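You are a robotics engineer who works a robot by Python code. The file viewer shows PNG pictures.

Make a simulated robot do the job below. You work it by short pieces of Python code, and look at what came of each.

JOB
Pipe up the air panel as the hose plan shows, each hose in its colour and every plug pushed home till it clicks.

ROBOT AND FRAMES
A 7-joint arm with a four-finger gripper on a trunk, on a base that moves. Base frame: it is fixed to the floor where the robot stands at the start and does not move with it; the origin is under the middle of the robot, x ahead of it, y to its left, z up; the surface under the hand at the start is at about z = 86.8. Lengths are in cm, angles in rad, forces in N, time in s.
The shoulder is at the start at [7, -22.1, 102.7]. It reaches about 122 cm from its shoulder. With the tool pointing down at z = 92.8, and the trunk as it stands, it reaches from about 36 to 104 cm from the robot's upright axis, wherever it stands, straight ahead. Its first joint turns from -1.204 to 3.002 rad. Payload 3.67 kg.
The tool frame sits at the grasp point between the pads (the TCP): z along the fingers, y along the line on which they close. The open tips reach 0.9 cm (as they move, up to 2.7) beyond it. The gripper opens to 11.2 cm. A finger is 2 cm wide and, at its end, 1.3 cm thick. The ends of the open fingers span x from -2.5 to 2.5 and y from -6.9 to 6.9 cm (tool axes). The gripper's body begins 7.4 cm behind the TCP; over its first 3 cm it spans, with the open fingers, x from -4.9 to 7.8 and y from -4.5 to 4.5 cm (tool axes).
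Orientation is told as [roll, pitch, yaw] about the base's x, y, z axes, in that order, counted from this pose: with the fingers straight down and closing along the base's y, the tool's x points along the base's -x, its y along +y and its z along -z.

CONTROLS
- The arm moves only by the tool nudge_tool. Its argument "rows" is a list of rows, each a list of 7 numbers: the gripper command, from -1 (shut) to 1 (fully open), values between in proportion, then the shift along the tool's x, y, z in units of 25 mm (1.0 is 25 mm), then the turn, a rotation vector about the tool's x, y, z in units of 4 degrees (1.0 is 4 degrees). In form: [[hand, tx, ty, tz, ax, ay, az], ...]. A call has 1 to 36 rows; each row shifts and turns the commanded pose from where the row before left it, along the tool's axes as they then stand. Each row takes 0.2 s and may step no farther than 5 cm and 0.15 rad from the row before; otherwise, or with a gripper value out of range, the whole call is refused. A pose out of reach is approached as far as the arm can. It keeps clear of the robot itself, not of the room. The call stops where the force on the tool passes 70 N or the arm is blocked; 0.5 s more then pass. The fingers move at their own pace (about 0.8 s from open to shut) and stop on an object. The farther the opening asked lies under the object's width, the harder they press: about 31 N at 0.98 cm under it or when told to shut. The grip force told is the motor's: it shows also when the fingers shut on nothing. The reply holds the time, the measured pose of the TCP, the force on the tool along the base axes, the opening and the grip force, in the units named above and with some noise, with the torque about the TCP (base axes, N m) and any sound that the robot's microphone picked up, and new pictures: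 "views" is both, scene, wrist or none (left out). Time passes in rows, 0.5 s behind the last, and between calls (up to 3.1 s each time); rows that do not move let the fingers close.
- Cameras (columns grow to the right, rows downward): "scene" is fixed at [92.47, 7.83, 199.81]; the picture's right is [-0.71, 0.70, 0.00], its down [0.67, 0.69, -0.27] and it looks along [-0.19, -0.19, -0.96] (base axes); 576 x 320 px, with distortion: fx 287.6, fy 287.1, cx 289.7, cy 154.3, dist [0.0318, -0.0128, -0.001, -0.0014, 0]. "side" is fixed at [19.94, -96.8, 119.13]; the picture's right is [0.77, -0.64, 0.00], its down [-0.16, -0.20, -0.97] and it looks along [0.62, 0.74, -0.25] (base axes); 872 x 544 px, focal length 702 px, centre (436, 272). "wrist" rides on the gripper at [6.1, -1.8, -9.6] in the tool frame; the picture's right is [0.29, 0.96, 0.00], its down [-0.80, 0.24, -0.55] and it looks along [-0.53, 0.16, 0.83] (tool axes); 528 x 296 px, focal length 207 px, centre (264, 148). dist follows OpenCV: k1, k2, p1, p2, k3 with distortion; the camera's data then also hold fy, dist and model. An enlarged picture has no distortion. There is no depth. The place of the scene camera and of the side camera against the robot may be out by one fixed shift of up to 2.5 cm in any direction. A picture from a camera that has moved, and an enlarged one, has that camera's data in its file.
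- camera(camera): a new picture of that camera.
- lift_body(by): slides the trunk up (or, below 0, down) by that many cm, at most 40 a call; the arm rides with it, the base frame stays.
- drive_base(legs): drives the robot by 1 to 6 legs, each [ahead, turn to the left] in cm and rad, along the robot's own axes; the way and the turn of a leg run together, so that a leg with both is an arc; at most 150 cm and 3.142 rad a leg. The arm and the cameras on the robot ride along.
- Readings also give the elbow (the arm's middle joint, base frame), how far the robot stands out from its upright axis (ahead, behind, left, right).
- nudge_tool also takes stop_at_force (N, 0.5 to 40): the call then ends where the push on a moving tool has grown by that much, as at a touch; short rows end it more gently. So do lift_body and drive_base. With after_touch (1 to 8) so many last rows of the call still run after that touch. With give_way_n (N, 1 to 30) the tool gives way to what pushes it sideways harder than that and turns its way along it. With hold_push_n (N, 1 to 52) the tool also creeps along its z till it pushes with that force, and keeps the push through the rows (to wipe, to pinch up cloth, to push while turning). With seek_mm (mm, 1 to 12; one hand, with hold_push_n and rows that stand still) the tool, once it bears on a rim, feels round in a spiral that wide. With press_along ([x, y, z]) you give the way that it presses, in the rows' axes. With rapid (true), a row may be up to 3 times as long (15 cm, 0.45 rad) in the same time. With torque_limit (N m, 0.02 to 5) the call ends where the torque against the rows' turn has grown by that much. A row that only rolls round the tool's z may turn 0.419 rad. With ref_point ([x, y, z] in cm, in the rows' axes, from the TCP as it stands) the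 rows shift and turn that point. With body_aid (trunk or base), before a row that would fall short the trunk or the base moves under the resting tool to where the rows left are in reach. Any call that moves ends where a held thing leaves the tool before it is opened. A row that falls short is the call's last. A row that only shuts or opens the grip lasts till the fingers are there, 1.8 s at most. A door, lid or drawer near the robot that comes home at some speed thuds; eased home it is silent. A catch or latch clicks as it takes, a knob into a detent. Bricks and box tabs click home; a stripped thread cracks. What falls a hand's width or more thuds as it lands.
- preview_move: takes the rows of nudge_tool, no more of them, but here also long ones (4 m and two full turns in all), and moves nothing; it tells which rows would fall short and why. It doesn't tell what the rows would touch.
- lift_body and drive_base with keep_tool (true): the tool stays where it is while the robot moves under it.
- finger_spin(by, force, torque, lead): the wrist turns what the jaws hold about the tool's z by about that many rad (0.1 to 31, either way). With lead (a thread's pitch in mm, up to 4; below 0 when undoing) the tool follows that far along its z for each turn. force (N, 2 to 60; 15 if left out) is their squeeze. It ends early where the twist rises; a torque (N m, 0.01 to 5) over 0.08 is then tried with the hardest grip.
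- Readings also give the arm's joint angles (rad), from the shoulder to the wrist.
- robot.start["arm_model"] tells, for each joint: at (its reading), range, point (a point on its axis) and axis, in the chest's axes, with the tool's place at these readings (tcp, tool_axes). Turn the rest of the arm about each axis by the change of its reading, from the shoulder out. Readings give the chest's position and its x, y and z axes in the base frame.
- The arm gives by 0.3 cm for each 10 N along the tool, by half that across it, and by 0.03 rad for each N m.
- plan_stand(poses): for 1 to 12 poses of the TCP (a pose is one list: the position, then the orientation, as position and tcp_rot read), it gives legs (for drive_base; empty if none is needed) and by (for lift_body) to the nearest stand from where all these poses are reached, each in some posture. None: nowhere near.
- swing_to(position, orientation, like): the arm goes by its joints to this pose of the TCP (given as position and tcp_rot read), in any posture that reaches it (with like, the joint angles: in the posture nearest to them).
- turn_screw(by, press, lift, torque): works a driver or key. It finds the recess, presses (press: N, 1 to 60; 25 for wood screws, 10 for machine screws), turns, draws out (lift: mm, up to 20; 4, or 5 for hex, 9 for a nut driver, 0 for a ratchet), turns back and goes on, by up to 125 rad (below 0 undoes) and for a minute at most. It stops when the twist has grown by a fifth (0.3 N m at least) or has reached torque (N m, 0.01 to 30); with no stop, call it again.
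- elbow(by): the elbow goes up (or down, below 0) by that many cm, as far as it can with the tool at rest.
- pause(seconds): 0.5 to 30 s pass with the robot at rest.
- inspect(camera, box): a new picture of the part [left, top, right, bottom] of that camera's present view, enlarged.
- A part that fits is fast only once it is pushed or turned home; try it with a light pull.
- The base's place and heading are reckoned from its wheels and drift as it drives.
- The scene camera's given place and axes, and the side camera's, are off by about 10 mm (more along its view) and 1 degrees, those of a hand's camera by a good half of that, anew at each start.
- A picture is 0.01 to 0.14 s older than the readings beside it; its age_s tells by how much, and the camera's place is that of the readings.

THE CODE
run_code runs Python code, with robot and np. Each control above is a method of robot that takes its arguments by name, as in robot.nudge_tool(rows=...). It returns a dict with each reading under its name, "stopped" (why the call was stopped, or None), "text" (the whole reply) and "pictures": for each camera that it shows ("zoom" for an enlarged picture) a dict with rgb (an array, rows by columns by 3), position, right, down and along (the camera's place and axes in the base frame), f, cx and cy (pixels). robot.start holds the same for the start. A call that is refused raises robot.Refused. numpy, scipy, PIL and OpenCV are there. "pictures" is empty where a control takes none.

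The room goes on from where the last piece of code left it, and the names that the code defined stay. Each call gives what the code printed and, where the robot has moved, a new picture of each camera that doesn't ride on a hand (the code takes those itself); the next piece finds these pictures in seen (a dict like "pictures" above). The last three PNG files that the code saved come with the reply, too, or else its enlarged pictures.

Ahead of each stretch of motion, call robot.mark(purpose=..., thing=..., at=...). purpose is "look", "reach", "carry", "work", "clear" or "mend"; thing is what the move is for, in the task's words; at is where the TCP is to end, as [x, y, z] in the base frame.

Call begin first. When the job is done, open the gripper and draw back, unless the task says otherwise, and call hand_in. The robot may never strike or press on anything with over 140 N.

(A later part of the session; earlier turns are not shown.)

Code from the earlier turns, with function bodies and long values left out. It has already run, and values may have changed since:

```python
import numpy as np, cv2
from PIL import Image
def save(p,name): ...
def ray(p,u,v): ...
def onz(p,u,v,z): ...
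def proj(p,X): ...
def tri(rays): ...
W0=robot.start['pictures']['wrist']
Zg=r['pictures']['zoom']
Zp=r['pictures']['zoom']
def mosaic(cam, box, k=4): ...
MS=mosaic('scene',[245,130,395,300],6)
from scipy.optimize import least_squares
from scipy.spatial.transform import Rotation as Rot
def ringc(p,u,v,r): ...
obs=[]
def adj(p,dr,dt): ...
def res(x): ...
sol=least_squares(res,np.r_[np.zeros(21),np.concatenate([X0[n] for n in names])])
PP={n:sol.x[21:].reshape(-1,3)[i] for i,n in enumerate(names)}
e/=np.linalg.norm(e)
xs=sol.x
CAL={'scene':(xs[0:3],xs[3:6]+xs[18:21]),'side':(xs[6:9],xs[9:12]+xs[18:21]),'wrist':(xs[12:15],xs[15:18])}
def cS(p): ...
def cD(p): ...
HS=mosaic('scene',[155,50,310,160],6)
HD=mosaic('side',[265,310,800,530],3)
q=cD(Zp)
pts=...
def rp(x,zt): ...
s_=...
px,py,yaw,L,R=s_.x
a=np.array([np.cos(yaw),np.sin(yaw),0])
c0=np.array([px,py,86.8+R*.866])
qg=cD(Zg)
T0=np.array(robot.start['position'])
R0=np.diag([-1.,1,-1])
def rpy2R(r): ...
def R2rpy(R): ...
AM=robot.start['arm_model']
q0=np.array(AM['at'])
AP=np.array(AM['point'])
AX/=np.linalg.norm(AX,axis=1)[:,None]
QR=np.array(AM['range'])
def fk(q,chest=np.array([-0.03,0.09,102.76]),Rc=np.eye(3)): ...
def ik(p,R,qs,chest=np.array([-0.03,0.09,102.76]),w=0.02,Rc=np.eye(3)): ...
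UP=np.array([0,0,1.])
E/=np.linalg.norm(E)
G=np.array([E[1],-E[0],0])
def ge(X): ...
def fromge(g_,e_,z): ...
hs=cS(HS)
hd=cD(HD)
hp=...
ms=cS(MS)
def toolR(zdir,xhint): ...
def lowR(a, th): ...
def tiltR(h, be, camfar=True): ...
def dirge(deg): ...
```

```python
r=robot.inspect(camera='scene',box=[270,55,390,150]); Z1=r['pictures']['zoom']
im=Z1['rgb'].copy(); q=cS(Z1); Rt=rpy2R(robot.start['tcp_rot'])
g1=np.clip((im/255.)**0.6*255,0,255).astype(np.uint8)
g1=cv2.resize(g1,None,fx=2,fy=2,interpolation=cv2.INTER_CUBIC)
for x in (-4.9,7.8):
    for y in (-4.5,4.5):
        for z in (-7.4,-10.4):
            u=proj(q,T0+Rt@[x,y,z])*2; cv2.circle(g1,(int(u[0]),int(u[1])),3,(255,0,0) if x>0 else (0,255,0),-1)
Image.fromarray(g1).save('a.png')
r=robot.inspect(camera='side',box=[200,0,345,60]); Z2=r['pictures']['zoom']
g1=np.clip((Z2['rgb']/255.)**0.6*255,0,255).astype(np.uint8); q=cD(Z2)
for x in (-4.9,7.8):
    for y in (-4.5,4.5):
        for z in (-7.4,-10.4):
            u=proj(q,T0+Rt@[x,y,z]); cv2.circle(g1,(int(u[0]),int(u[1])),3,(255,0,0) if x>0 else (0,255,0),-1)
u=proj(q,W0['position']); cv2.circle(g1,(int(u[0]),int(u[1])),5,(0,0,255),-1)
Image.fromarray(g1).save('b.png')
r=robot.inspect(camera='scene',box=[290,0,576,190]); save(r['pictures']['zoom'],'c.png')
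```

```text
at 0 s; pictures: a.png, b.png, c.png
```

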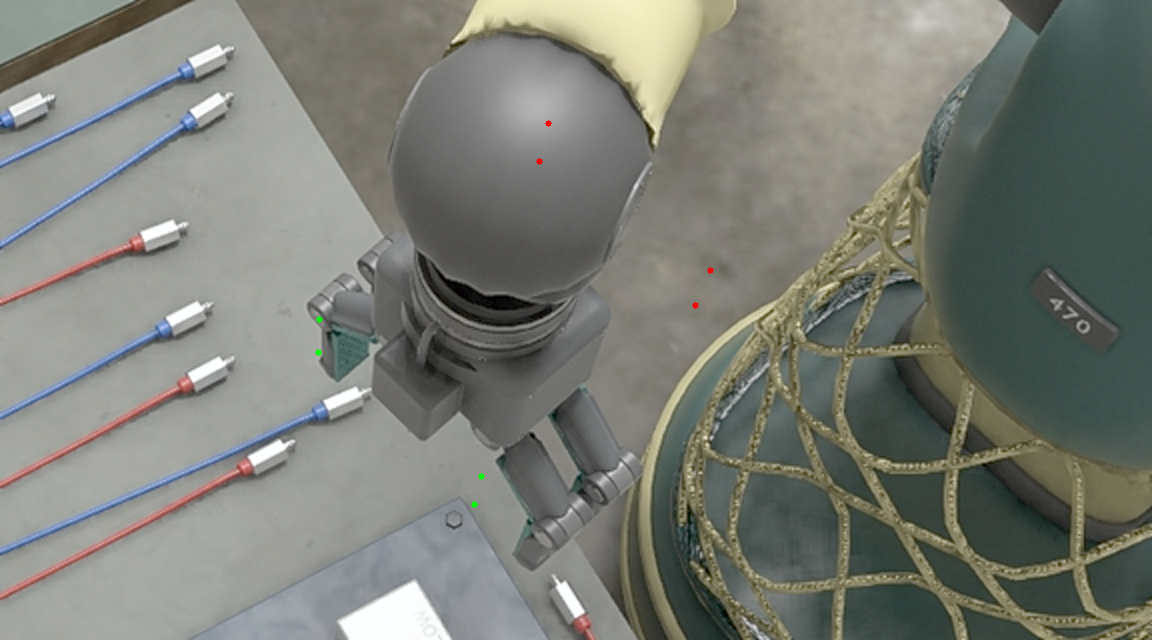

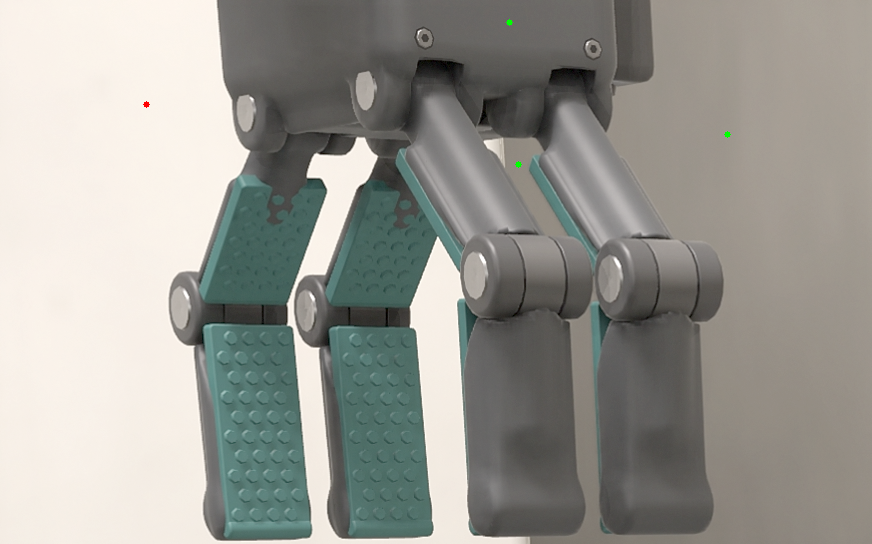

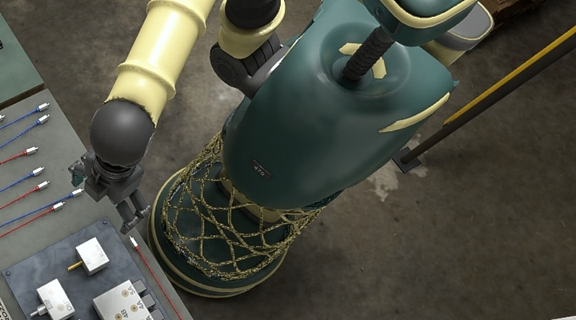

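```python
ZT=2.6
def poses():
    P={}
    R=lowR(dirge(8),72); P['pick b3']=(fromge(31,-46,86.8)-R@[-2.5,0,ZT],R)
    R=lowR(dirge(0),72); P['pick b1']=(fromge(42,-57,86.8)-R@[-2.5,0,ZT],R)
    R=lowR(dirge(90),72); P['pick red']=(fromge(-9.3,27,86.8)-R@[-2.5,0,ZT],R)
    R=tiltR(-G,18,False); P['lift']=(fromge(10,-46,130),R)
    P['out']=(fromge(-18,-10,128),R)
    P['ins 5A']=(fromge(0,0,93.5)-R@[-1.9,0,ZT-.4],R)
    P['ins 1B']=(fromge(4.2,15.8,93.5)-R@[-1.9,0,ZT-.4],R)
    R=tiltR(G,50); P['hang']=(fromge(-12.5,5,71)-R@[-1.8,0,1.8],R)
    P['ins2']=(fromge(14.6,5,93)-R@[-1.8,0,1.8],R)
    R=tiltR(E,50); P['ins2 side']=(fromge(14.6,5,93)-R@[-1.8,0,1.8],R)
    return P
rng=np.random.default_rng(0)
for n,(p,R) in poses().items():
    sols=[]
    for k in range(40):
        qs=rng.uniform(QR[:,0],QR[:,1]); q,er=ik(p,R,qs,w=0.0005)
        if er<2e-3:
            _,_,pts,_=fk(q); m=np.min(np.minimum(q-QR[:,0],QR[:,1]-q)); sols.append((m,q,pts[3]))
    sols.sort(key=lambda s:-s[1][1])
    print(n,p,len(sols))
    for m,q,el in [s for s in sols if s[2][2]>98 and s[0]>0.1][:9]: print('   ',round(m,2),q,el)
```

```text
pick b3 [ 84.58 -52.61  89.98] 34
    0.6 [1.38 1.37 1.67 1.91 0.35 0.68 1.29] [ 20.87 -72.21 100.48]
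    0.6 [1.37 1.37 1.68 1.91 0.35 0.69 1.28] [ 20.86 -72.21 100.35]
    0.6 [1.33 1.37 1.72 1.91 0.35 0.69 1.27] [ 20.82 -72.2   99.99]
    0.6 [1.62 1.37 1.4  1.91 0.32 0.67 1.37] [ 21.12 -72.19 102.83]
    0.6 [1.21 1.36 1.86 1.91 0.37 0.7  1.23] [ 20.72 -72.14  98.76]
    0.6 [1.81 1.35 1.17 1.91 0.29 0.65 1.44] [ 21.41 -72.06 104.91]
    0.6 [1.96 1.34 1.   1.91 0.27 0.64 1.5 ] [ 21.69 -71.87 106.7 ]
    0.6 [2.17 1.29 0.75 1.91 0.22 0.62 1.62] [ 22.32 -71.31 109.99]
    0.6 [2.3  1.24 0.56 1.91 0.16 0.61 1.74] [ 23.04 -70.52 113.1 ]
pick b1 [ 92.62 -65.72  89.98] 37
    0.12 [-1.03  1.96 -2.42  1.57  0.25  0.49  1.69] [ 27.24 -69.17 111.83]
    0.84 [1.36 1.28 1.73 1.57 0.44 0.59 1.16] [ 25.19 -70.74  99.41]
    0.94 [1.62 1.28 1.39 1.57 0.4  0.55 1.3 ] [ 25.53 -70.73 103.07]
    0.78 [1.31 1.27 1.79 1.57 0.45 0.59 1.14] [ 25.15 -70.71  98.74]
    0.77 [1.31 1.27 1.79 1.57 0.45 0.59 1.14] [ 25.14 -70.71  98.68]
    0.72 [1.26 1.27 1.85 1.57 0.46 0.6  1.12] [ 25.11 -70.66  98.05]
    0.94 [1.71 1.27 1.28 1.57 0.39 0.54 1.35] [ 25.69 -70.64 104.31]
    0.94 [1.9  1.24 1.03 1.57 0.34 0.52 1.48] [ 26.19 -70.26 107.28]
    0.75 [2.22 1.12 0.54 1.57 0.18 0.47 1.86] [ 28.24 -68.   115.05]
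pick red [64.51 26.17 89.98] 25
    0.5 [ 1.51  0.47  1.51  2.02 -2.35 -0.34 -2.4 ] [ 54.97 -42.11  99.83]
    0.5 [1.53 0.46 1.49 2.02 0.76 0.33 0.78] [ 55.03 -42.07 100.52]
    0.5 [1.66 0.45 1.35 2.02 0.49 0.26 1.13] [ 55.27 -41.29 106.3 ]
    0.5 [1.7  0.44 1.3  2.02 0.36 0.24 1.29] [ 55.26 -40.87 108.19]
    0.5 [1.71 0.44 1.3  2.02 0.34 0.24 1.32] [ 55.25 -40.8  108.47]
    0.5 [1.73 0.43 1.27 2.02 0.25 0.23 1.43] [ 55.22 -40.49 109.64]
    0.23 [ 1.93  0.35  1.05  2.02  2.63 -0.26 -0.81] [ 54.33 -36.85 118.7 ]
    0.5 [ 1.97  0.33  1.01  2.02 -0.63  0.28  2.47] [ 54.   -35.86 120.47]
    0.5 [ 2.23  0.11  0.71  2.02  2.15 -0.56 -0.05] [ 49.68 -25.11 132.49]
lift [ 65.9  -47.69 130.  ] 26
    0.11 [ 2.58 -0.14 -0.9   1.23  0.35 -1.89  2.6 ] [ 36.64 -17.77 145.41]
out [ 47.49  -5.96 128.  ] 19
    0.18 [2.42 0.64 1.48 1.81 2.66 1.82 1.55] [ 36.21 -50.19 135.46]
    0.12 [2.26 0.64 1.69 1.81 2.6  1.89 1.68] [ 40.66 -50.13 130.91]
    0.1 [2.22 0.64 1.73 1.81 2.58 1.91 1.71] [ 41.58 -49.98 129.92]
    0.15 [2.53 0.63 1.33 1.81 2.71 1.78 1.46] [ 33.01 -49.59 138.53]
    0.28 [ 2.66  0.59  1.15  1.81 -0.36 -1.73 -1.8 ] [ 28.97 -48.09 142.19]
    0.27 [ 2.7   0.57  1.1   1.81 -0.34 -1.72 -1.83] [ 27.78 -47.5  143.21]
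ins 5A [69.8  -1.24 95.01] 21
    0.28 [1.73 0.52 1.61 1.65 2.03 1.73 1.43] [ 53.27 -44.73 110.37]
    0.33 [ 1.8   0.52  1.52  1.65 -1.06 -1.68 -1.74] [ 52.74 -44.71 113.09]
    0.27 [ 1.72  0.52  1.62  1.65 -1.12 -1.74 -1.71] [ 53.33 -44.71 110.  ]
    0.27 [1.72 0.52 1.63 1.65 2.02 1.74 1.43] [ 53.35 -44.71 109.91]
    0.25 [1.7  0.52 1.65 1.65 2.01 1.76 1.44] [ 53.49 -44.66 109.1 ]
    0.35 [1.82 0.52 1.48 1.65 2.1  1.65 1.39] [ 52.5  -44.65 114.24]
    0.43 [1.91 0.51 1.36 1.65 2.17 1.58 1.34] [ 51.67 -44.16 117.87]
    0.43 [1.92 0.51 1.35 1.65 2.18 1.57 1.34] [ 51.57 -44.08 118.31]
    0.46 [1.96 0.5  1.3  1.65 2.21 1.55 1.32] [ 51.22 -43.77 119.66]
ins 1B [77.71 13.07 95.01] 24
    0.3 [ 1.77  0.2   1.53  1.25 -1.08 -1.7  -1.81] [ 57.7  -28.56 112.78]
    0.25 [1.71 0.2  1.62 1.25 1.99 1.76 1.36] [ 58.14 -28.56 110.16]
    0.23 [ 1.69  0.19  1.65  1.25 -1.18 -1.78 -1.77] [ 58.27 -28.5  109.27]
    0.35 [1.82 0.19 1.45 1.25 2.13 1.66 1.31] [ 57.25 -28.38 114.94]
    0.11 [ 1.58  0.17  1.84  1.25 -1.33 -1.89 -1.73] [ 58.77 -27.6  104.12]
    0.1 [ 1.57  0.17  1.85  1.25 -1.34 -1.9  -1.73] [ 58.79 -27.5  103.75]
    0.48 [1.98 0.15 1.18 1.25 2.35 1.52 1.2 ] [ 55.21 -26.48 121.99]
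    0.49 [ 1.99  0.15  1.16  1.25 -0.77 -1.51 -1.95] [ 55.04 -26.26 122.47]
    0.49 [1.99 0.15 1.16 1.25 2.37 1.51 1.19] [ 55.01 -26.23 122.53]
hang [56.26  7.31 73.54] 24
    0.25 [ 1.86  0.09  0.99  2.26 -2.26 -1.66 -0.61] [ 57.45 -23.63 115.64]
    0.25 [1.86 0.09 0.98 2.26 0.88 1.65 2.54] [ 57.4  -23.49 115.86]
    0.25 [1.88 0.08 0.97 2.26 0.89 1.64 2.55] [ 57.21 -22.99 116.58]
    0.25 [ 1.97  0.01  0.9   2.26 -2.21 -1.54 -0.52] [ 55.8  -19.69 120.84]
    0.25 [ 2.11 -0.11  0.81  2.26 -2.14 -1.38 -0.41] [ 52.46 -13.74 126.81]
    0.19 [ 2.2  -0.21  0.75  2.26 -2.11 -1.25 -0.33] [ 49.13  -8.84 130.43]
ins2 [82.55  0.72 95.54] 24
    0.36 [1.69 0.46 1.57 1.87 0.81 1.65 1.61] [ 54.81 -41.95 108.36]
    0.36 [1.69 0.46 1.57 1.87 0.82 1.65 1.61] [ 54.78 -41.95 108.58]
    0.36 [ 1.7   0.46  1.56  1.87 -2.32 -1.64 -1.53] [ 54.76 -41.94 108.76]
    0.28 [1.57 0.46 1.71 1.87 0.73 1.73 1.53] [ 55.25 -41.64 103.41]
    0.25 [1.52 0.45 1.77 1.87 0.69 1.76 1.49] [ 55.37 -41.27 101.  ]
    0.61 [2.   0.41 1.2  1.87 1.02 1.4  1.8 ] [ 52.06 -39.51 122.19]
    0.64 [ 2.04  0.39  1.16  1.87 -2.11 -1.37 -1.32] [ 51.63 -38.94 123.64]
    0.64 [ 2.16  0.33  1.01  1.87 -2.03 -1.25 -1.25] [ 49.73 -36.15 129.01]
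    0.64 [2.23 0.28 0.91 1.87 1.16 1.16 1.93] [ 48.28 -33.82 132.28]
ins2 side [82.71  0.45 95.54] 26
    0.83 [ 1.67  0.72  1.57  1.68  2.03  0.82 -0.5 ] [ 48.38 -53.4  106.96]
    0.36 [ 1.67  0.72  1.57  1.68 -1.11 -0.82  2.64] [ 48.38 -53.39 106.96]
    0.83 [ 1.65  0.72  1.6   1.68  2.01  0.83 -0.49] [ 48.46 -53.39 106.17]
    0.83 [ 1.57  0.71  1.7   1.68  1.94  0.89 -0.46] [ 48.71 -53.23 103.39]
    0.62 [ 1.85  0.7   1.31  1.68  2.24  0.69 -0.62] [ 47.66 -52.71 113.69]
    0.54 [ 1.91  0.68  1.23  1.68  2.32  0.65 -0.67] [ 47.42 -52.22 115.76]
    0.44 [ 1.97  0.66  1.14  1.68  2.42  0.61 -0.74] [ 47.11 -51.45 118.24]
    0.77 [ 2.2   0.54  0.79  1.68 -0.17 -0.51  1.99] [ 45.77 -46.36 127.65]
    0.57 [ 2.4   0.26  0.39  1.68  0.7  -0.61  1.33] [ 43.75 -34.03 137.69]
at 0 s; pictures: none, as the robot has not moved
```

```python
WF0=mosaic('wrist',[0,0,528,296],3); save(WF0,'a.png'); print(WF0['rgb'].shape,WF0['f'],WF0['cx'],WF0['cy'])
print({k:np.round(v,4).tolist() for k,v in WF0.items() if k!='rgb'})
ps_=[]
for i in range(5):
    r=robot.camera(camera='wrist'); w=r['pictures']['wrist']; ps_.append(np.r_[w['position'],w['along']]); 
print(np.round(ps_,4).tolist()); print(r.keys())
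print(robot.preview_move(rows=[[1,0,0,0.4,0,0,0]]))
```

```text
(887, 1583, 3) 620.6 791.8724021266312 443.9715390813859
{'position': [58.23, -14.9, 131.33], 'right': [-0.288, 0.9576, 0.0006], 'down': [0.7972, 0.2394, 0.5542], 'along': [0.5306, 0.1601, -0.8324], 'f': 620.6, 'cx': 791.8724, 'cy': 443.9715, 'age_s': 0.03}
[[58.23, -14.9, 131.33, 0.5306, 0.1601, -0.8324], [58.23, -14.9, 131.33, 0.5306, 0.1601, -0.8324], [58.23, -14.9, 131.33, 0.5306, 0.1601, -0.8324], [58.23, -14.9, 131.33, 0.5306, 0.1601, -0.8324], [58.23, -14.9, 131.33, 0.5306, 0.1601, -0.8324]]
dict_keys(['stopped', 'text', 'taken', 'pictures'])
{'stopped': None, 'text': 'every row is in reach', 'every row is in reach': '', 'pictures': {}}
at 0 s; pictures: scene, side, a.png
```

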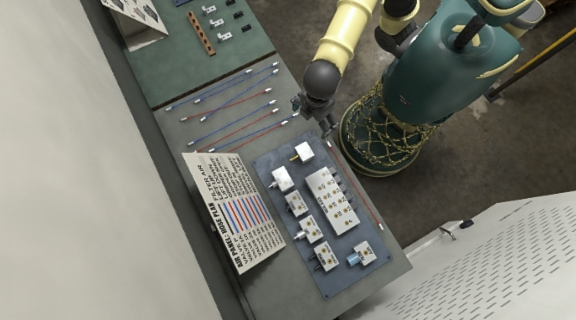

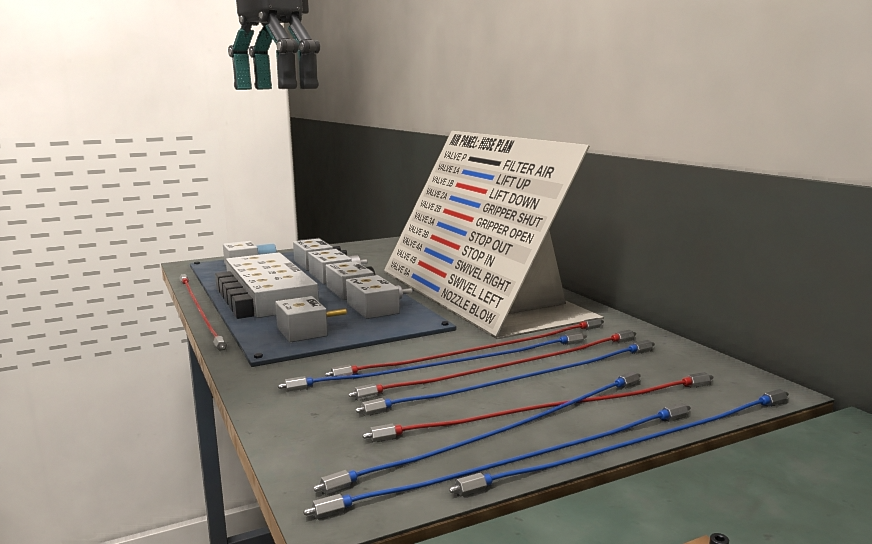

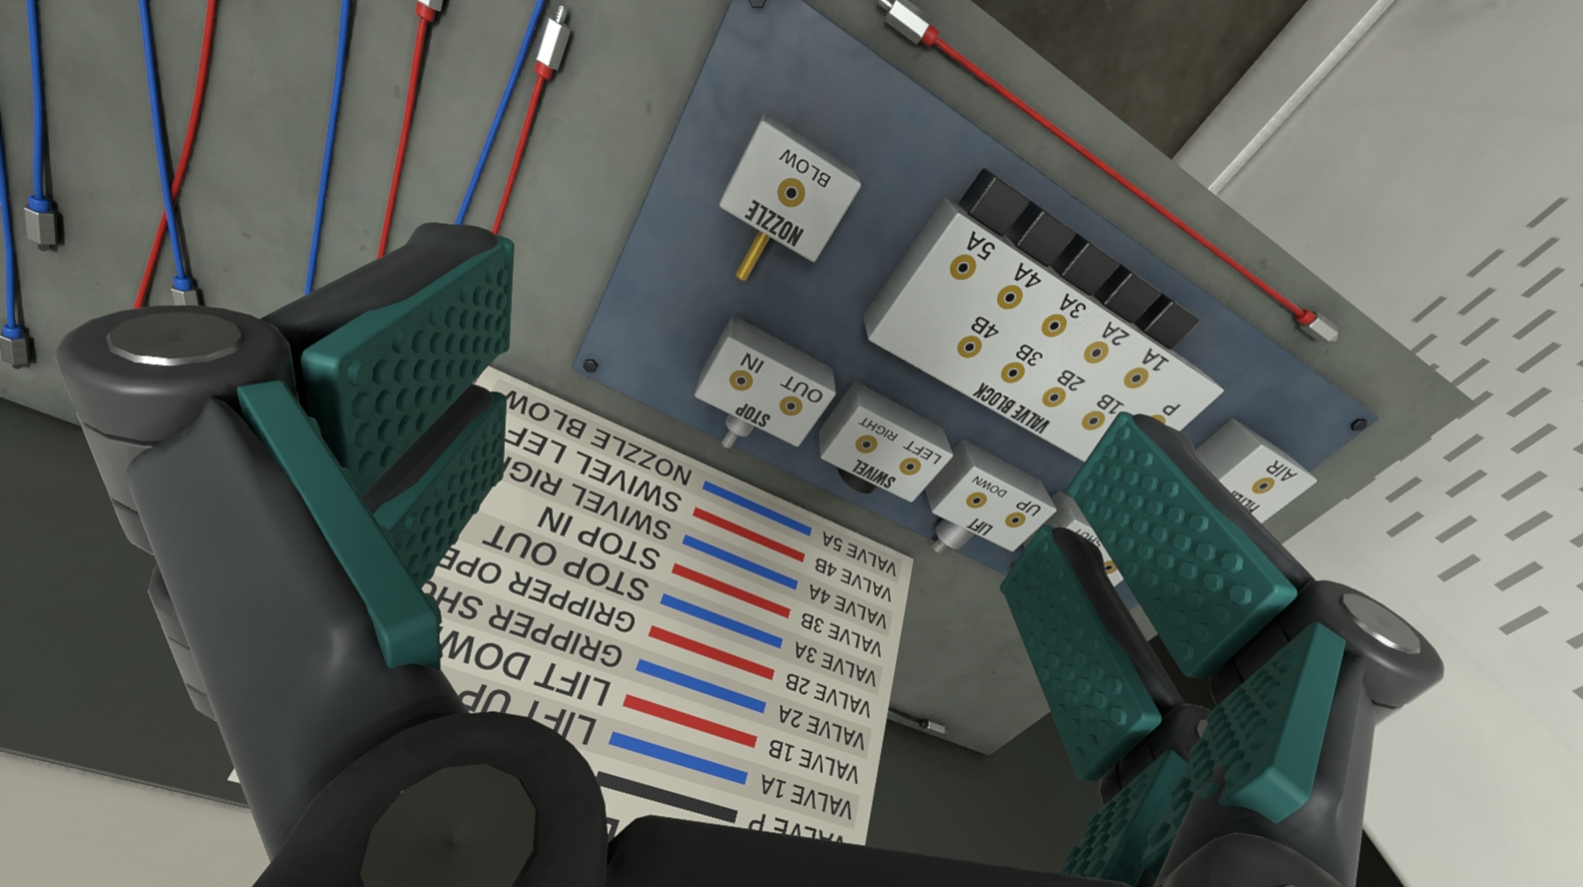

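```python
Rt0=rpy2R(robot.start['tcp_rot']); T0=np.array(robot.start['position'])
def camR(p): 
    M=np.c_[p['right'],p['down'],p['along']]; U,_,V=np.linalg.svd(M); return U@V
RCT=Rt0.T@camR(W0); PCT=Rt0.T@(W0['position']-T0)
print(np.round(RCT,4),np.round(PCT,3))
wt=dict(WF0); wt.update(position=PCT,right=RCT[:,0],down=RCT[:,1],along=RCT[:,2])
fp={(2.5,-1,1):(513,243),(.5,-1,1):(508,350),(-.5,-1,1):(505,396),(-2.5,-1,1):(503,476),(2.5,1,1):(1119,413),(.5,1,1):(1066,490),(-.5,1,1):(1040,530),(-2.5,1,1):(1001,585),(2.5,1,0):(1283,600),(.5,1,0):(1196,678),(-.5,1,0):(1147,722),(-2.5,1,0):(1085,780),(2.5,-1,0):(325,365)}
for (x,s,t),c in fp.items(): print((x,s,t),c,proj(wt,[x,5.6*s,0.9 if t else -3.6]))
def f(x):
    q=adj(wt,x[:3],x[3:6]); r=[]
    for (xx,s,t),c in fp.items(): r+=list(proj(q,[np.sign(xx)*(1.5+np.sign(abs(xx)-1.5)*x[8]),s*(5.6 if t else x[7]),0.8 if t else x[6]])-c)
    return np.r_[r,x[:3]/0.01,x[3:6]/0.5]
s_=least_squares(f,[0,0,0,0,0,0,-3.6,5.6,1.0]); print(np.round(s_.x,3).tolist(),s_.cost)
print('black free plug',ge(onz(WF0,935,727,87.3)))
z1=robot.inspect(camera='wrist',box=[120,65,208,115])['pictures']['zoom']; save(z1,'a.png')
z2=robot.inspect(camera='wrist',box=[320,130,440,200])['pictures']['zoom']; save(z2,'b.png')
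```

```text
[[ 0.29 -0.8  -0.53]
 [ 0.96  0.24  0.16]
 [ 0.   -0.55  0.83]] [ 6.08 -1.92 -9.76]
(2.5, -1, 1) (513, 243) [514.49 205.06]
(0.5, -1, 1) (508, 350) [508.84 315.59]
(-0.5, -1, 1) (505, 396) [506.39 363.4 ]
(-2.5, -1, 1) (503, 476) [502.11 447.17]
(2.5, 1, 1) (1119, 413) [1111.74  379.96]
(0.5, 1, 1) (1066, 490) [1058.31  461.14]
(-0.5, 1, 1) (1040, 530) [1034.72  496.97]
(-2.5, 1, 1) (1001, 585) [992.68 560.85]
(2.5, 1, 0) (1283, 600) [1257.52  538.62]
(0.5, 1, 0) (1196, 678) [1165.88  634.47]
(-0.5, 1, 0) (1147, 722) [1127.47  674.64]
(-2.5, 1, 0) (1085, 780) [1061.9   743.23]
(2.5, -1, 0) (325, 365) [353.01 305.87]
[-0.005, -0.01, -0.002, 0.482, -0.266, 0.481, -3.636, 5.873, 0.936] 36.71365853706715
black free plug [46.54 35.35 87.3 ]
at 0 s; pictures: a.png, b.png
```

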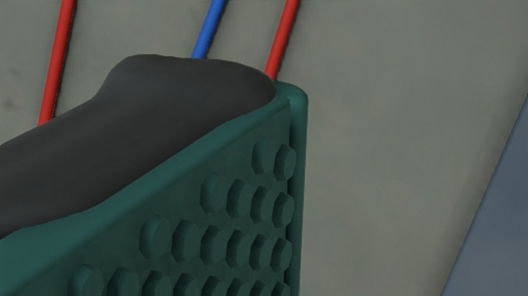

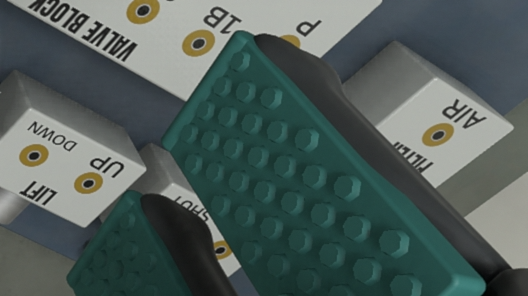

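```python
HE=s_.x[:6].copy()
R=lowR(dirge(8),66); p=fromge(27,-46.8,96)-R@[-2.5,0,ZT]
qt,er=ik(p,R,np.array([2.1,1.3,0.85,1.9,0.25,0.55,1.55]),w=0.001); print(p,R2rpy(R),qt,er)
for s in np.linspace(0,1,11):
    q=q0+(qt-q0)*s; a,b,pts,_=fk(q); print(round(s,1),ge(a),'wrist',ge(pts[5]),'elbow',pts[3],b[:,2])
```

```text
[ 80.85 -52.45  99.34] [0.   1.15 3.04] [2.31 1.38 0.86 1.98 0.72 0.74 1.13] 1.7358399560874782e-06
0.0 [ -0.08 -12.55 121.79] wrist [ -0.08 -12.54 143.94] elbow [ 19.67 -28.57 152.9 ] [ 0. -0. -1.]
0.1 [  2.57  -9.31 119.32] wrist [  2.31 -15.57 140.57] elbow [ 22.54 -34.66 150.88] [ 0.08  0.27 -0.96]
0.2 [  5.32  -6.89 118.39] wrist [  4.33 -18.71 137.1 ] elbow [ 24.98 -40.57 148.03] [ 0.17  0.51 -0.84]
0.3 [  8.54  -5.94 118.52] wrist [  5.98 -21.99 133.57] elbow [ 26.86 -46.23 144.43] [ 0.29  0.67 -0.68]
0.4 [ 12.34  -6.9  118.99] wrist [  7.26 -25.44 129.99] elbow [ 28.06 -51.55 140.2 ] [ 0.43  0.76 -0.5 ]
0.5 [ 16.56  -9.93 119.06] wrist [  8.15 -29.08 126.37] elbow [ 28.49 -56.45 135.46] [ 0.58  0.75 -0.33]
0.6 [ 20.78 -14.98 118.06] wrist [  8.62 -32.9  122.72] elbow [ 28.1  -60.87 130.37] [ 0.73  0.65 -0.21]
0.7 [ 24.39 -21.73 115.57] wrist [  8.64 -36.91 119.07] elbow [ 26.85 -64.73 125.08] [ 0.86  0.49 -0.16]
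0.8 [ 26.76 -29.7  111.46] wrist [  8.18 -41.09 115.43] elbow [ 24.73 -67.99 119.76] [ 0.94  0.29 -0.18]
0.9 [ 27.31 -38.32 105.9 ] wrist [  7.18 -45.41 111.84] elbow [ 21.76 -70.59 114.57] [ 0.96  0.09 -0.27]
1.0 [ 25.65 -46.99  99.34] wrist [  5.61 -49.81 108.34] elbow [ 18.01 -72.5  109.67] [ 0.91 -0.1  -0.41]
at 0 s; pictures: none, as the robot has not moved
```

```python
LOG=[]
def rec(r):
    global last
    last=r; LOG.append({k:v for k,v in r.items() if k!='pictures'}); return r
robot.mark(purpose='reach',thing='blue hose for VALVE 5A to NOZZLE BLOW, first plug',at=[84.6,-52.6,90.0])
r=rec(robot.swing_to(position=p.tolist(),orientation=R2rpy(R).tolist(),like=qt.tolist()))
print(r['text'])
WF1=mosaic('wrist',[0,0,528,296],3); save(WF1,'a.png')
print({k:np.round(v,4).tolist() for k,v in WF1.items() if k!='rgb'})
```

```text
time_s: 6.0
position: [80.86, -52.46, 99.38]
tcp_rot: [0.002, 1.152, 3.035]
ft_force: [-0.1, 0.1, 0.3]
wrist_torque: [0.04, -0.02, 0.0]
finger_gap: 11.2
gripper_force: 0.0
joint angles: [2.358, 1.365, 0.812, 1.984, 0.726, 0.745, 1.143]
elbow: [18.06, -72.46, 110.07]
trunk travel left (down, up): [-47.5, 36.5]
robot x, y, heading: [0.17, 0.31, -0.003]
stands out: [83.4, 28.0, 30.0, 81.4]
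chest position: [-0.04, -0.07, 102.45]
chest axes: [[1.0, 0.0, -0.0002], [0.0, 1.0, 0.0007], [0.0002, -0.0007, 1.0]]
{'position': [74.76, -49.92, 108.82], 'right': [0.0143, -0.9644, 0.2642], 'down': [-0.851, -0.1505, -0.5031], 'along': [0.525, -0.2176, -0.8229], 'f': 620.6, 'cx': 791.8724, 'cy': 443.9715, 'age_s': 0.045}
at 6 s; pictures: scene, side, a.png
```

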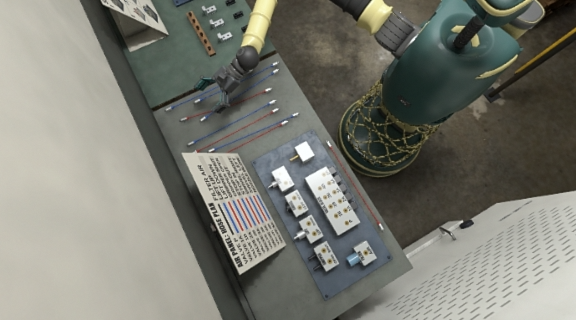

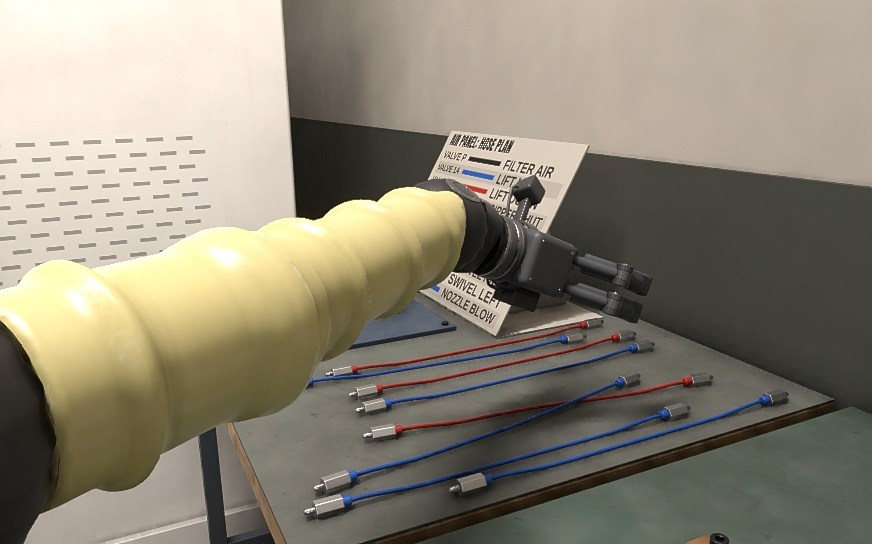

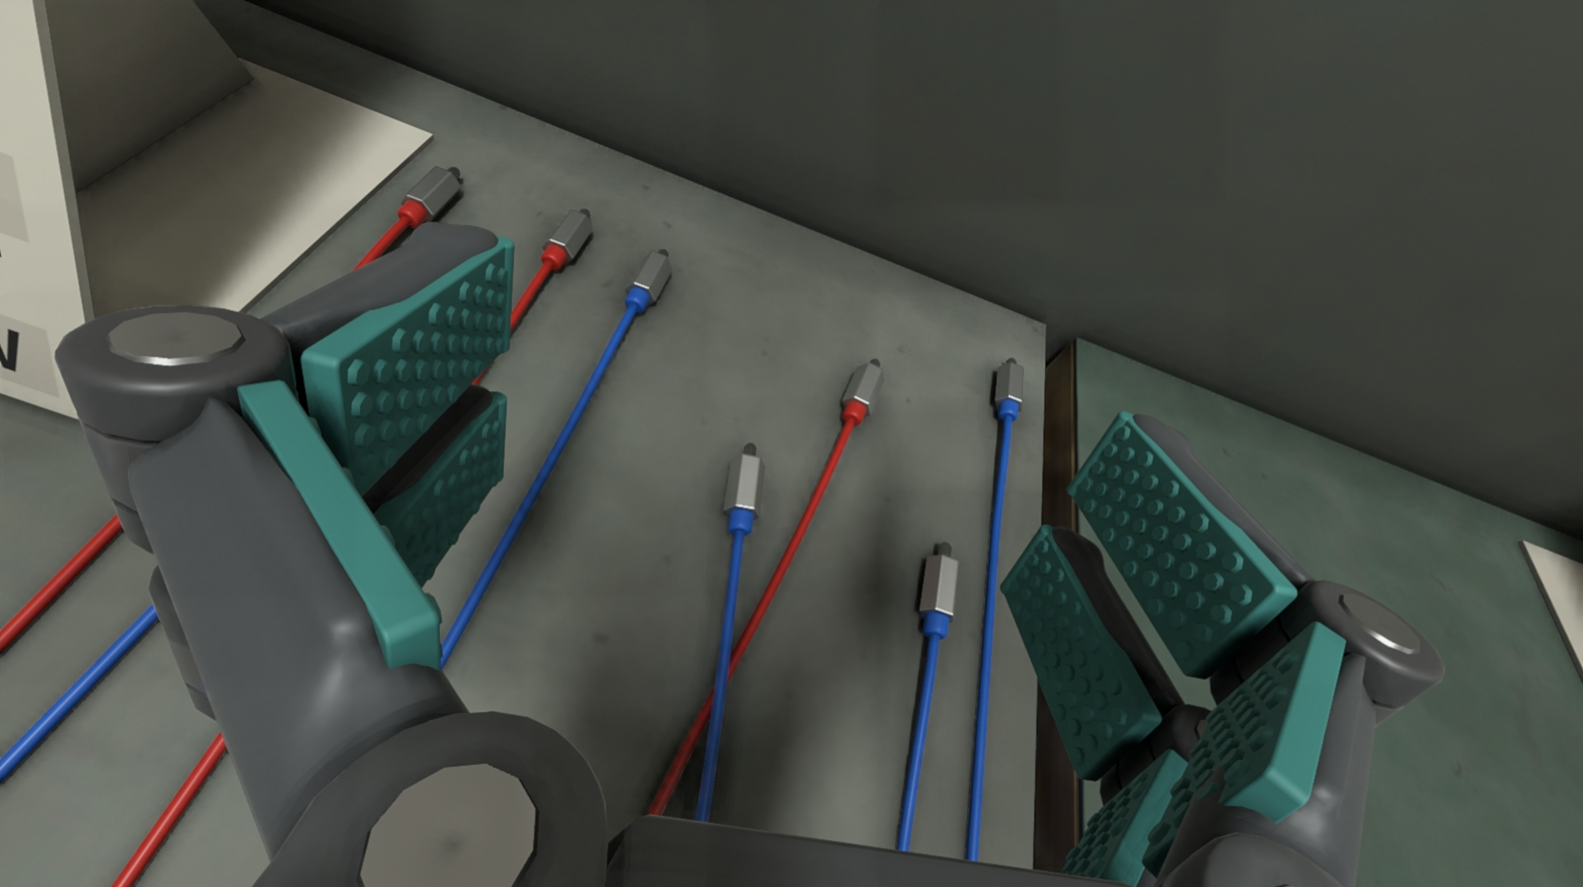

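```python
D1=mosaic('side',[470,165,720,425],5); save(D1,'a.png'); print(D1['rgb'].shape)
z1=robot.inspect(camera='wrist',box=[204,138,292,188])['pictures']['zoom']; 
def big(p,k):
    q=dict(p); q['rgb']=cv2.resize(p['rgb'],None,fx=k,fy=k,interpolation=cv2.INTER_CUBIC); q['f']=p['f']*k; q['cx']=p['cx']*k; q['cy']=p['cy']*k; return q
z1=big(z1,2); save(z1,'b.png')
def toolfromcam(w):
    R=camR(w)@RCT.T; return w['position']-R@PCT0,R
PCT0=np.array([6.1,-1.8,-9.6])
a,b=toolfromcam(WF1); print(a,p,Rot.from_matrix(b@R.T).as_rotvec().round(4).tolist())
print(rpy2R(r['tcp_rot']).T@(WF1['position']-np.array(r['position'])))
print(fk(np.array(r['joint angles']),np.array(r['chest position']),np.array(r['chest axes']).T)[0])
```

```text
(1300, 1250, 3)
[ 80.82 -52.39  99.34] [ 80.85 -52.45  99.34] [-0.0012, 0.0006, -0.0011]
[ 6.05 -1.86 -9.63]
[ 80.83 -52.41  99.55]
at 6 s; pictures: a.png, b.png
```

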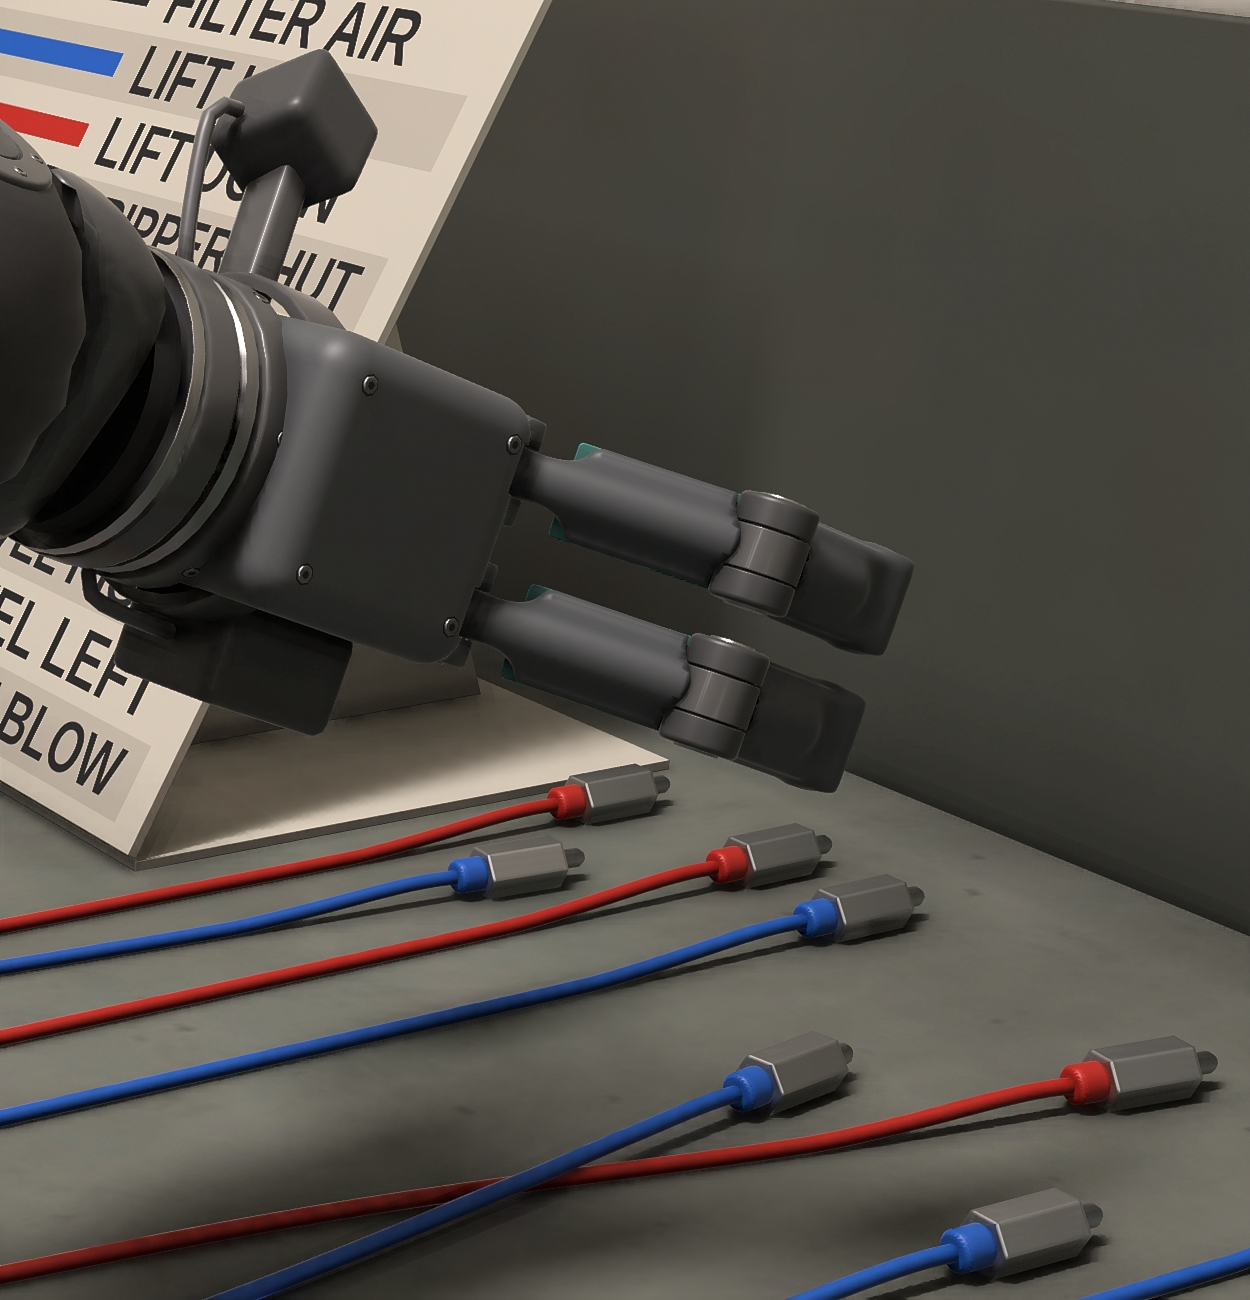

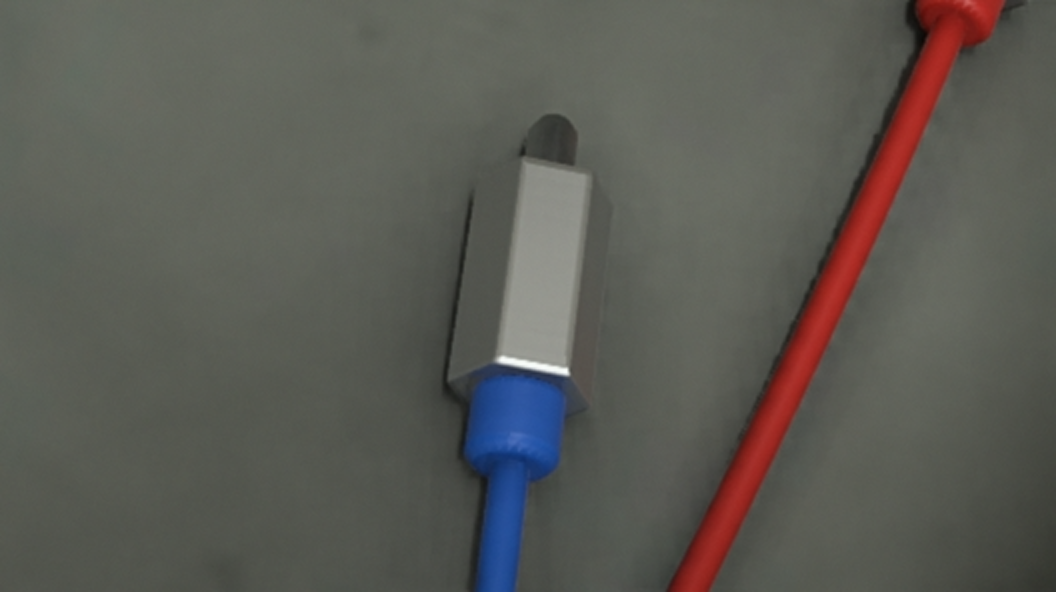

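```python
def colmask(rgb,col):
    im=rgb.astype(np.float32); R_,G_,B_=im[...,0],im[...,1],im[...,2]
    if col=='b': return (B_-R_>0.38*B_)&(B_>45)&(B_-G_>0.2*B_)
    return (R_-G_>0.45*R_)&(R_>45)&(R_-B_>0.45*R_)
def collar(p,u,v,col,rpx):
    r=int(rpx*2.5); x0,y0=max(int(u-r),0),max(int(v-r),0)
    c=p['rgb'][y0:int(v+r),x0:int(u+r)]; k=4
    c=cv2.resize(c,None,fx=k,fy=k,interpolation=cv2.INTER_CUBIC)
    m=colmask(c,col).astype(np.uint8)
    m=cv2.morphologyEx(m,cv2.MORPH_CLOSE,cv2.getStructuringElement(cv2.MORPH_ELLIPSE,(int(rpx*k*.4)|1,)*2))
    m=cv2.morphologyEx(m,cv2.MORPH_OPEN,cv2.getStructuringElement(cv2.MORPH_ELLIPSE,(int(rpx*k*1.2)|1,)*2))
    n,lab,st,ce=cv2.connectedComponentsWithStats(m)
    if n<2: return None
    i=1+np.argmin(np.linalg.norm((ce[1:]+.5)/k+[x0,y0]-[u,v],axis=1))
    return (ce[i]+.5)/k+[x0,y0]
OBS=[o for o in obs]  # (cam,pic,name,px)
SIG={}
cols={'r3':[(WF1,'wrist',412,213,12),(D1,'side',567,803,17)],
'b5':[(D1,'side',468,875,18),(HS,'scene',359,594,6.5)],
'r2':[(WF1,'wrist',554,256,12),(D1,'side',727,864,19),(HS,'scene',254,606,6.5)],
'b4':[(WF1,'wrist',638,299,12),(D1,'side',816,918,20),(HS,'scene',237,550,6.5)],
'b3':[(WF1,'wrist',740,520,13),(D1,'side',749,1088,22),(HS,'scene',306,402,6.5),(WF0,'wrist',182,284,10)],
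'r1':[(WF1,'wrist',855,411,12),(D1,'side',1087,1082,22),(HS,'scene',195,409,6.5)],
'b2':[(WF1,'wrist',936,624,13),(D1,'side',970,1247,24),(HS,'scene',275,298,6.5),(WF0,'wrist',39,205,10)],
'b1':[(WF1,'wrist',1008,408,11),(HD,'side',1499,271,14),(HS,'scene',105,345,6.5),(WF0,'wrist',12,332,9)]}
for n,l in cols.items():
    for p_,cam,u,v,rp_ in l:
        c=collar(p_,u,v,n[0],rp_); print(n,cam,(u,v),c)
        if c is not None: OBS.append((cam,p_,'col_'+n,c))
OBS+= [('wrist',WF1,'tblBR',np.array([1046.5,324.5])),('scene',HS,'tblBR',np.array([-1,368.])),('wrist',WF1,'signBR',np.array([433.5,134.])),('side',D1,'signBR',np.array([668.5,762.]))]
R1=toolfromcam(WF1); R0s=toolfromcam(W0)
# tool-fixed features seen by the side camera: (pic,toolpose,fn(params)->xyz,px,sigma)
TF=[(Zg,R0s,lambda t:[t[0],-t[1],t[2]],(413.5,33),1),(Zg,R0s,lambda t:[-t[0],-t[1],t[2]],(557.5,41.5),1),
(D1,R1,lambda t:[t[0],t[1],t[2]],(514.5,444.5),1),(D1,R1,lambda t:[-t[0],t[1],t[2]],(451.5,626.5),1),
(Zg,R0s,lambda t:[1.5+t[3],5.6,t[4]],(243,461),2),(Zg,R0s,lambda t:[1.5-t[3],5.6,t[4]],(317,459),2),(Zg,R0s,lambda t:[-1.5+t[3],5.6,t[4]],(348,459),2),(Zg,R0s,lambda t:[-1.5-t[3],5.6,t[4]],(420,457),2)]
FP=dict(fp)
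def wcam(p,he,dn=np.zeros(6)):
    t,R=toolfromcam(p); R=Rot.from_rotvec(dn[:3]).as_matrix()@R; t=t+dn[3:]
    M=R@Rot.from_rotvec(he[:3]).as_matrix()@RCT; q=dict(p)
    q.update(position=t+R@(PCT0+he[3:6]),right=M[:,0],down=M[:,1],along=M[:,2]); return q
def key(p): return tuple(np.round(p['position'],2))+tuple(np.round(p['along'],4))
def sigof(n,p): 
    if n[:4]=='col_': return max(0.6,p['f']/2500)
    if n[:4] in('bolt','tblB','sign'): return 2
    return 0.5
def BA(verbose=True):
    global PP,CAL,HE,TP,DN
    nm=list(dict.fromkeys(o[2] for o in OBS)); ks=list(dict.fromkeys(key(o[1]) for o in OBS if o[0]=='wrist'))
    X0=[PP[n] if n in PP else tri([ray(p,*c) for _,p,m,c in OBS if m==n])[0] for n in nm]
    nk=len(ks); o0=26+6*nk; isport=np.array([n in PORTS for n in nm]); iscol=np.array([n[:4]=='col_' for n in nm])
    groups={}
    for cam,p,n,c in OBS: groups.setdefault(id(p),[cam,p,[],[],[]]); g_=groups[id(p)]; g_[2].append(nm.index(n)); g_[3].append(c); g_[4].append(sigof(n,p))
    def pj(q,X):
        d=X-q['position']; z=d@q['along']; return np.c_[q['cx']+q['f']*(d@q['right'])/z,q['cy']+q['f']*(d@q['down'])/z]
    def res(x):
        P=x[o0:].reshape(-1,3); he=x[12:18]; t=x[21:26]; r=[]
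        cams={'scene':(x[0:3],x[3:6]+x[18:21]),'side':(x[6:9],x[9:12]+x[18:21])}
        for cam,p,ii,cc,sg in groups.values():
            q=wcam(p,he,x[26+6*ks.index(key(p)):][:6]) if cam=='wrist' else adj(p,*cams[cam])
            r.append(((pj(q,P[ii])-np.array(cc))/np.array(sg)[:,None]).ravel())
        for p,(tt,RR),fn,c,sg in TF:
            k_=[i for i,kk in enumerate(ks) if np.linalg.norm(np.array(kk[:3])-(tt+RR@PCT0))<0.05]
            dn=x[26+6*k_[0]:][:6] if k_ else np.zeros(6)
            r.append((proj(adj(p,*cams['side']),tt+dn[3:]+Rot.from_rotvec(dn[:3]).as_matrix()@RR@fn(t))-c)/sg)
        M=Rot.from_rotvec(he[:3]).as_matrix()@RCT; q=dict(WF0); q.update(position=PCT0+he[3:],right=M[:,0],down=M[:,1],along=M[:,2])
        for (xx,s,tp),c in FP.items():
            if tp: r.append((proj(q,[np.sign(xx)*(1.5+np.sign(abs(xx)-1.5)*t[3]),s*5.6,t[4]-0.05])-c)/4)
        r+=[x[0:3]/.012,x[3:6]/.8,x[6:9]/.012,x[9:12]/.8,he[:3]/.008,he[3:]/.5,x[18:21]/1.4,[(t[4]-.87)/.05,(t[3]-.97)/.05]]
        dn=x[26:o0].reshape(-1,6); r+=[dn[:,:3].ravel()/.001,dn[:,3:].ravel()/.04]
        r+=[(P[isport,2]-P[isport,2].mean())/.01,(P[iscol,2]-P[iscol,2].mean())/.04]
        return np.concatenate(r)
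    x0=np.r_[np.zeros(12),HE,np.zeros(3),[2.1,3.3,-9,.97,.87],np.zeros(6*nk),np.concatenate(X0)]
    s=least_squares(res,x0,loss='soft_l1',f_scale=1.5,x_scale='jac'); x=s.x
    CAL={'scene':(x[0:3],x[3:6]+x[18:21]),'side':(x[6:9],x[9:12]+x[18:21])}; HE=x[12:18].copy(); TP=x[21:26]; DN=x[26:o0].reshape(-1,6)
    PP={n:x[o0:].reshape(-1,3)[i].copy() for i,n in enumerate(nm)}
    if verbose:
        print('cost',s.cost,len(s.fun),'max',np.abs(s.fun).max()); print('HE',HE.round(4).tolist()); print('side',[np.round(a,3).tolist() for a in CAL['side']],'scene',[np.round(a,3).tolist() for a in CAL['scene']]); print('TP',TP); print('DN',DN.round(4).tolist())
    return s
PORTS=['5A','4A','3A','2A','1A','4B','3B','2B','1B','P','OUT','IN','RIGHT','LEFT','DOWN','UP','SHUT','OPEN','AIR','BLOW']
s=BA()
def cW(p): return wcam(p,HE)
for n in PP:
    if n in('5A','1A','OPEN','IN') or n not in PORTS: print(n,PP[n])
print(np.linalg.norm(PP['5A']-PP['1A']))
```

```text
r3 wrist (412, 213) [412.15 214.02]
r3 side (567, 803) [567.21 801.18]
b5 side (468, 875) [468.43 873.76]
b5 scene (359, 594) [360.11 592.74]
r2 wrist (554, 256) [553.99 257.66]
r2 side (727, 864) [727.72 863.67]
r2 scene (254, 606) [255.56 605.4 ]
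b4 wrist (638, 299) [637.23 300.46]
b4 side (816, 918) [816.99 916.54]
b4 scene (237, 550) [238.16 549.37]
b3 wrist (740, 520) [740.6  522.52]
b3 side (749, 1088) [ 748.89 1087.14]
b3 scene (306, 402) [307.61 400.68]
b3 wrist (182, 284) [182.61 282.57]
r1 wrist (855, 411) [853.98 413.42]
r1 side (1087, 1082) [1086.15 1081.93]
r1 scene (195, 409) [195.98 408.42]
b2 wrist (936, 624) [936.34 625.72]
b2 side (970, 1247) [ 969.23 1246.75]
b2 scene (275, 298) [274.92 297.34]
b2 wrist (39, 205) [ 39.25 203.37]
b1 wrist (1008, 408) [1008.59  410.61]
b1 side (1499, 271) [1499.44  270.08]
b1 scene (105, 345) [106.  344.7]
b1 wrist (12, 332) [ 12.26 330.88]
cost 26.283411125313414 283 max 3.7225404459602487
HE [0.0001, -0.0046, 0.0039, 0.449, -0.2659, 0.2866]
side [[0.009, 0.012, -0.0], [0.218, -1.974, 1.593]] scene [[-0.0, -0.003, 0.025], [-0.195, -0.983, 2.285]]
TP [ 1.89  4.13 -8.7   0.99  0.92]
DN [[-0.0002, -0.0001, 0.0003, -0.0025, 0.007, -0.0578], [-0.0003, -0.0003, -0.0005, 0.0025, -0.0061, 0.055]]
5A [67.07 -0.82 91.06]
1A [70.91 14.66 91.07]
OPEN [88.15 23.35 91.06]
IN [ 79.25 -12.67  91.06]
boltFR [ 57.03 -17.47  87.14]
boltBR [ 83.54 -24.05  87.14]
boltFL [70.73 37.95 87.22]
col_r3 [ 98.47 -37.67  86.75]
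col_b5 [ 91.67 -39.7   86.75]
col_r2 [ 97.57 -43.96  86.75]
col_b4 [ 95.93 -48.01  86.76]
col_b3 [ 85.37 -53.51  86.77]
col_r1 [ 91.58 -58.53  86.74]
col_b2 [ 81.99 -61.58  86.75]
col_b1 [ 93.32 -66.94  86.76]
tblBR [100.11 -70.73  86.76]
signBR [104.71 -36.61  86.3 ]
15.954793757297264
at 6 s; pictures: none, as the robot has not moved
```

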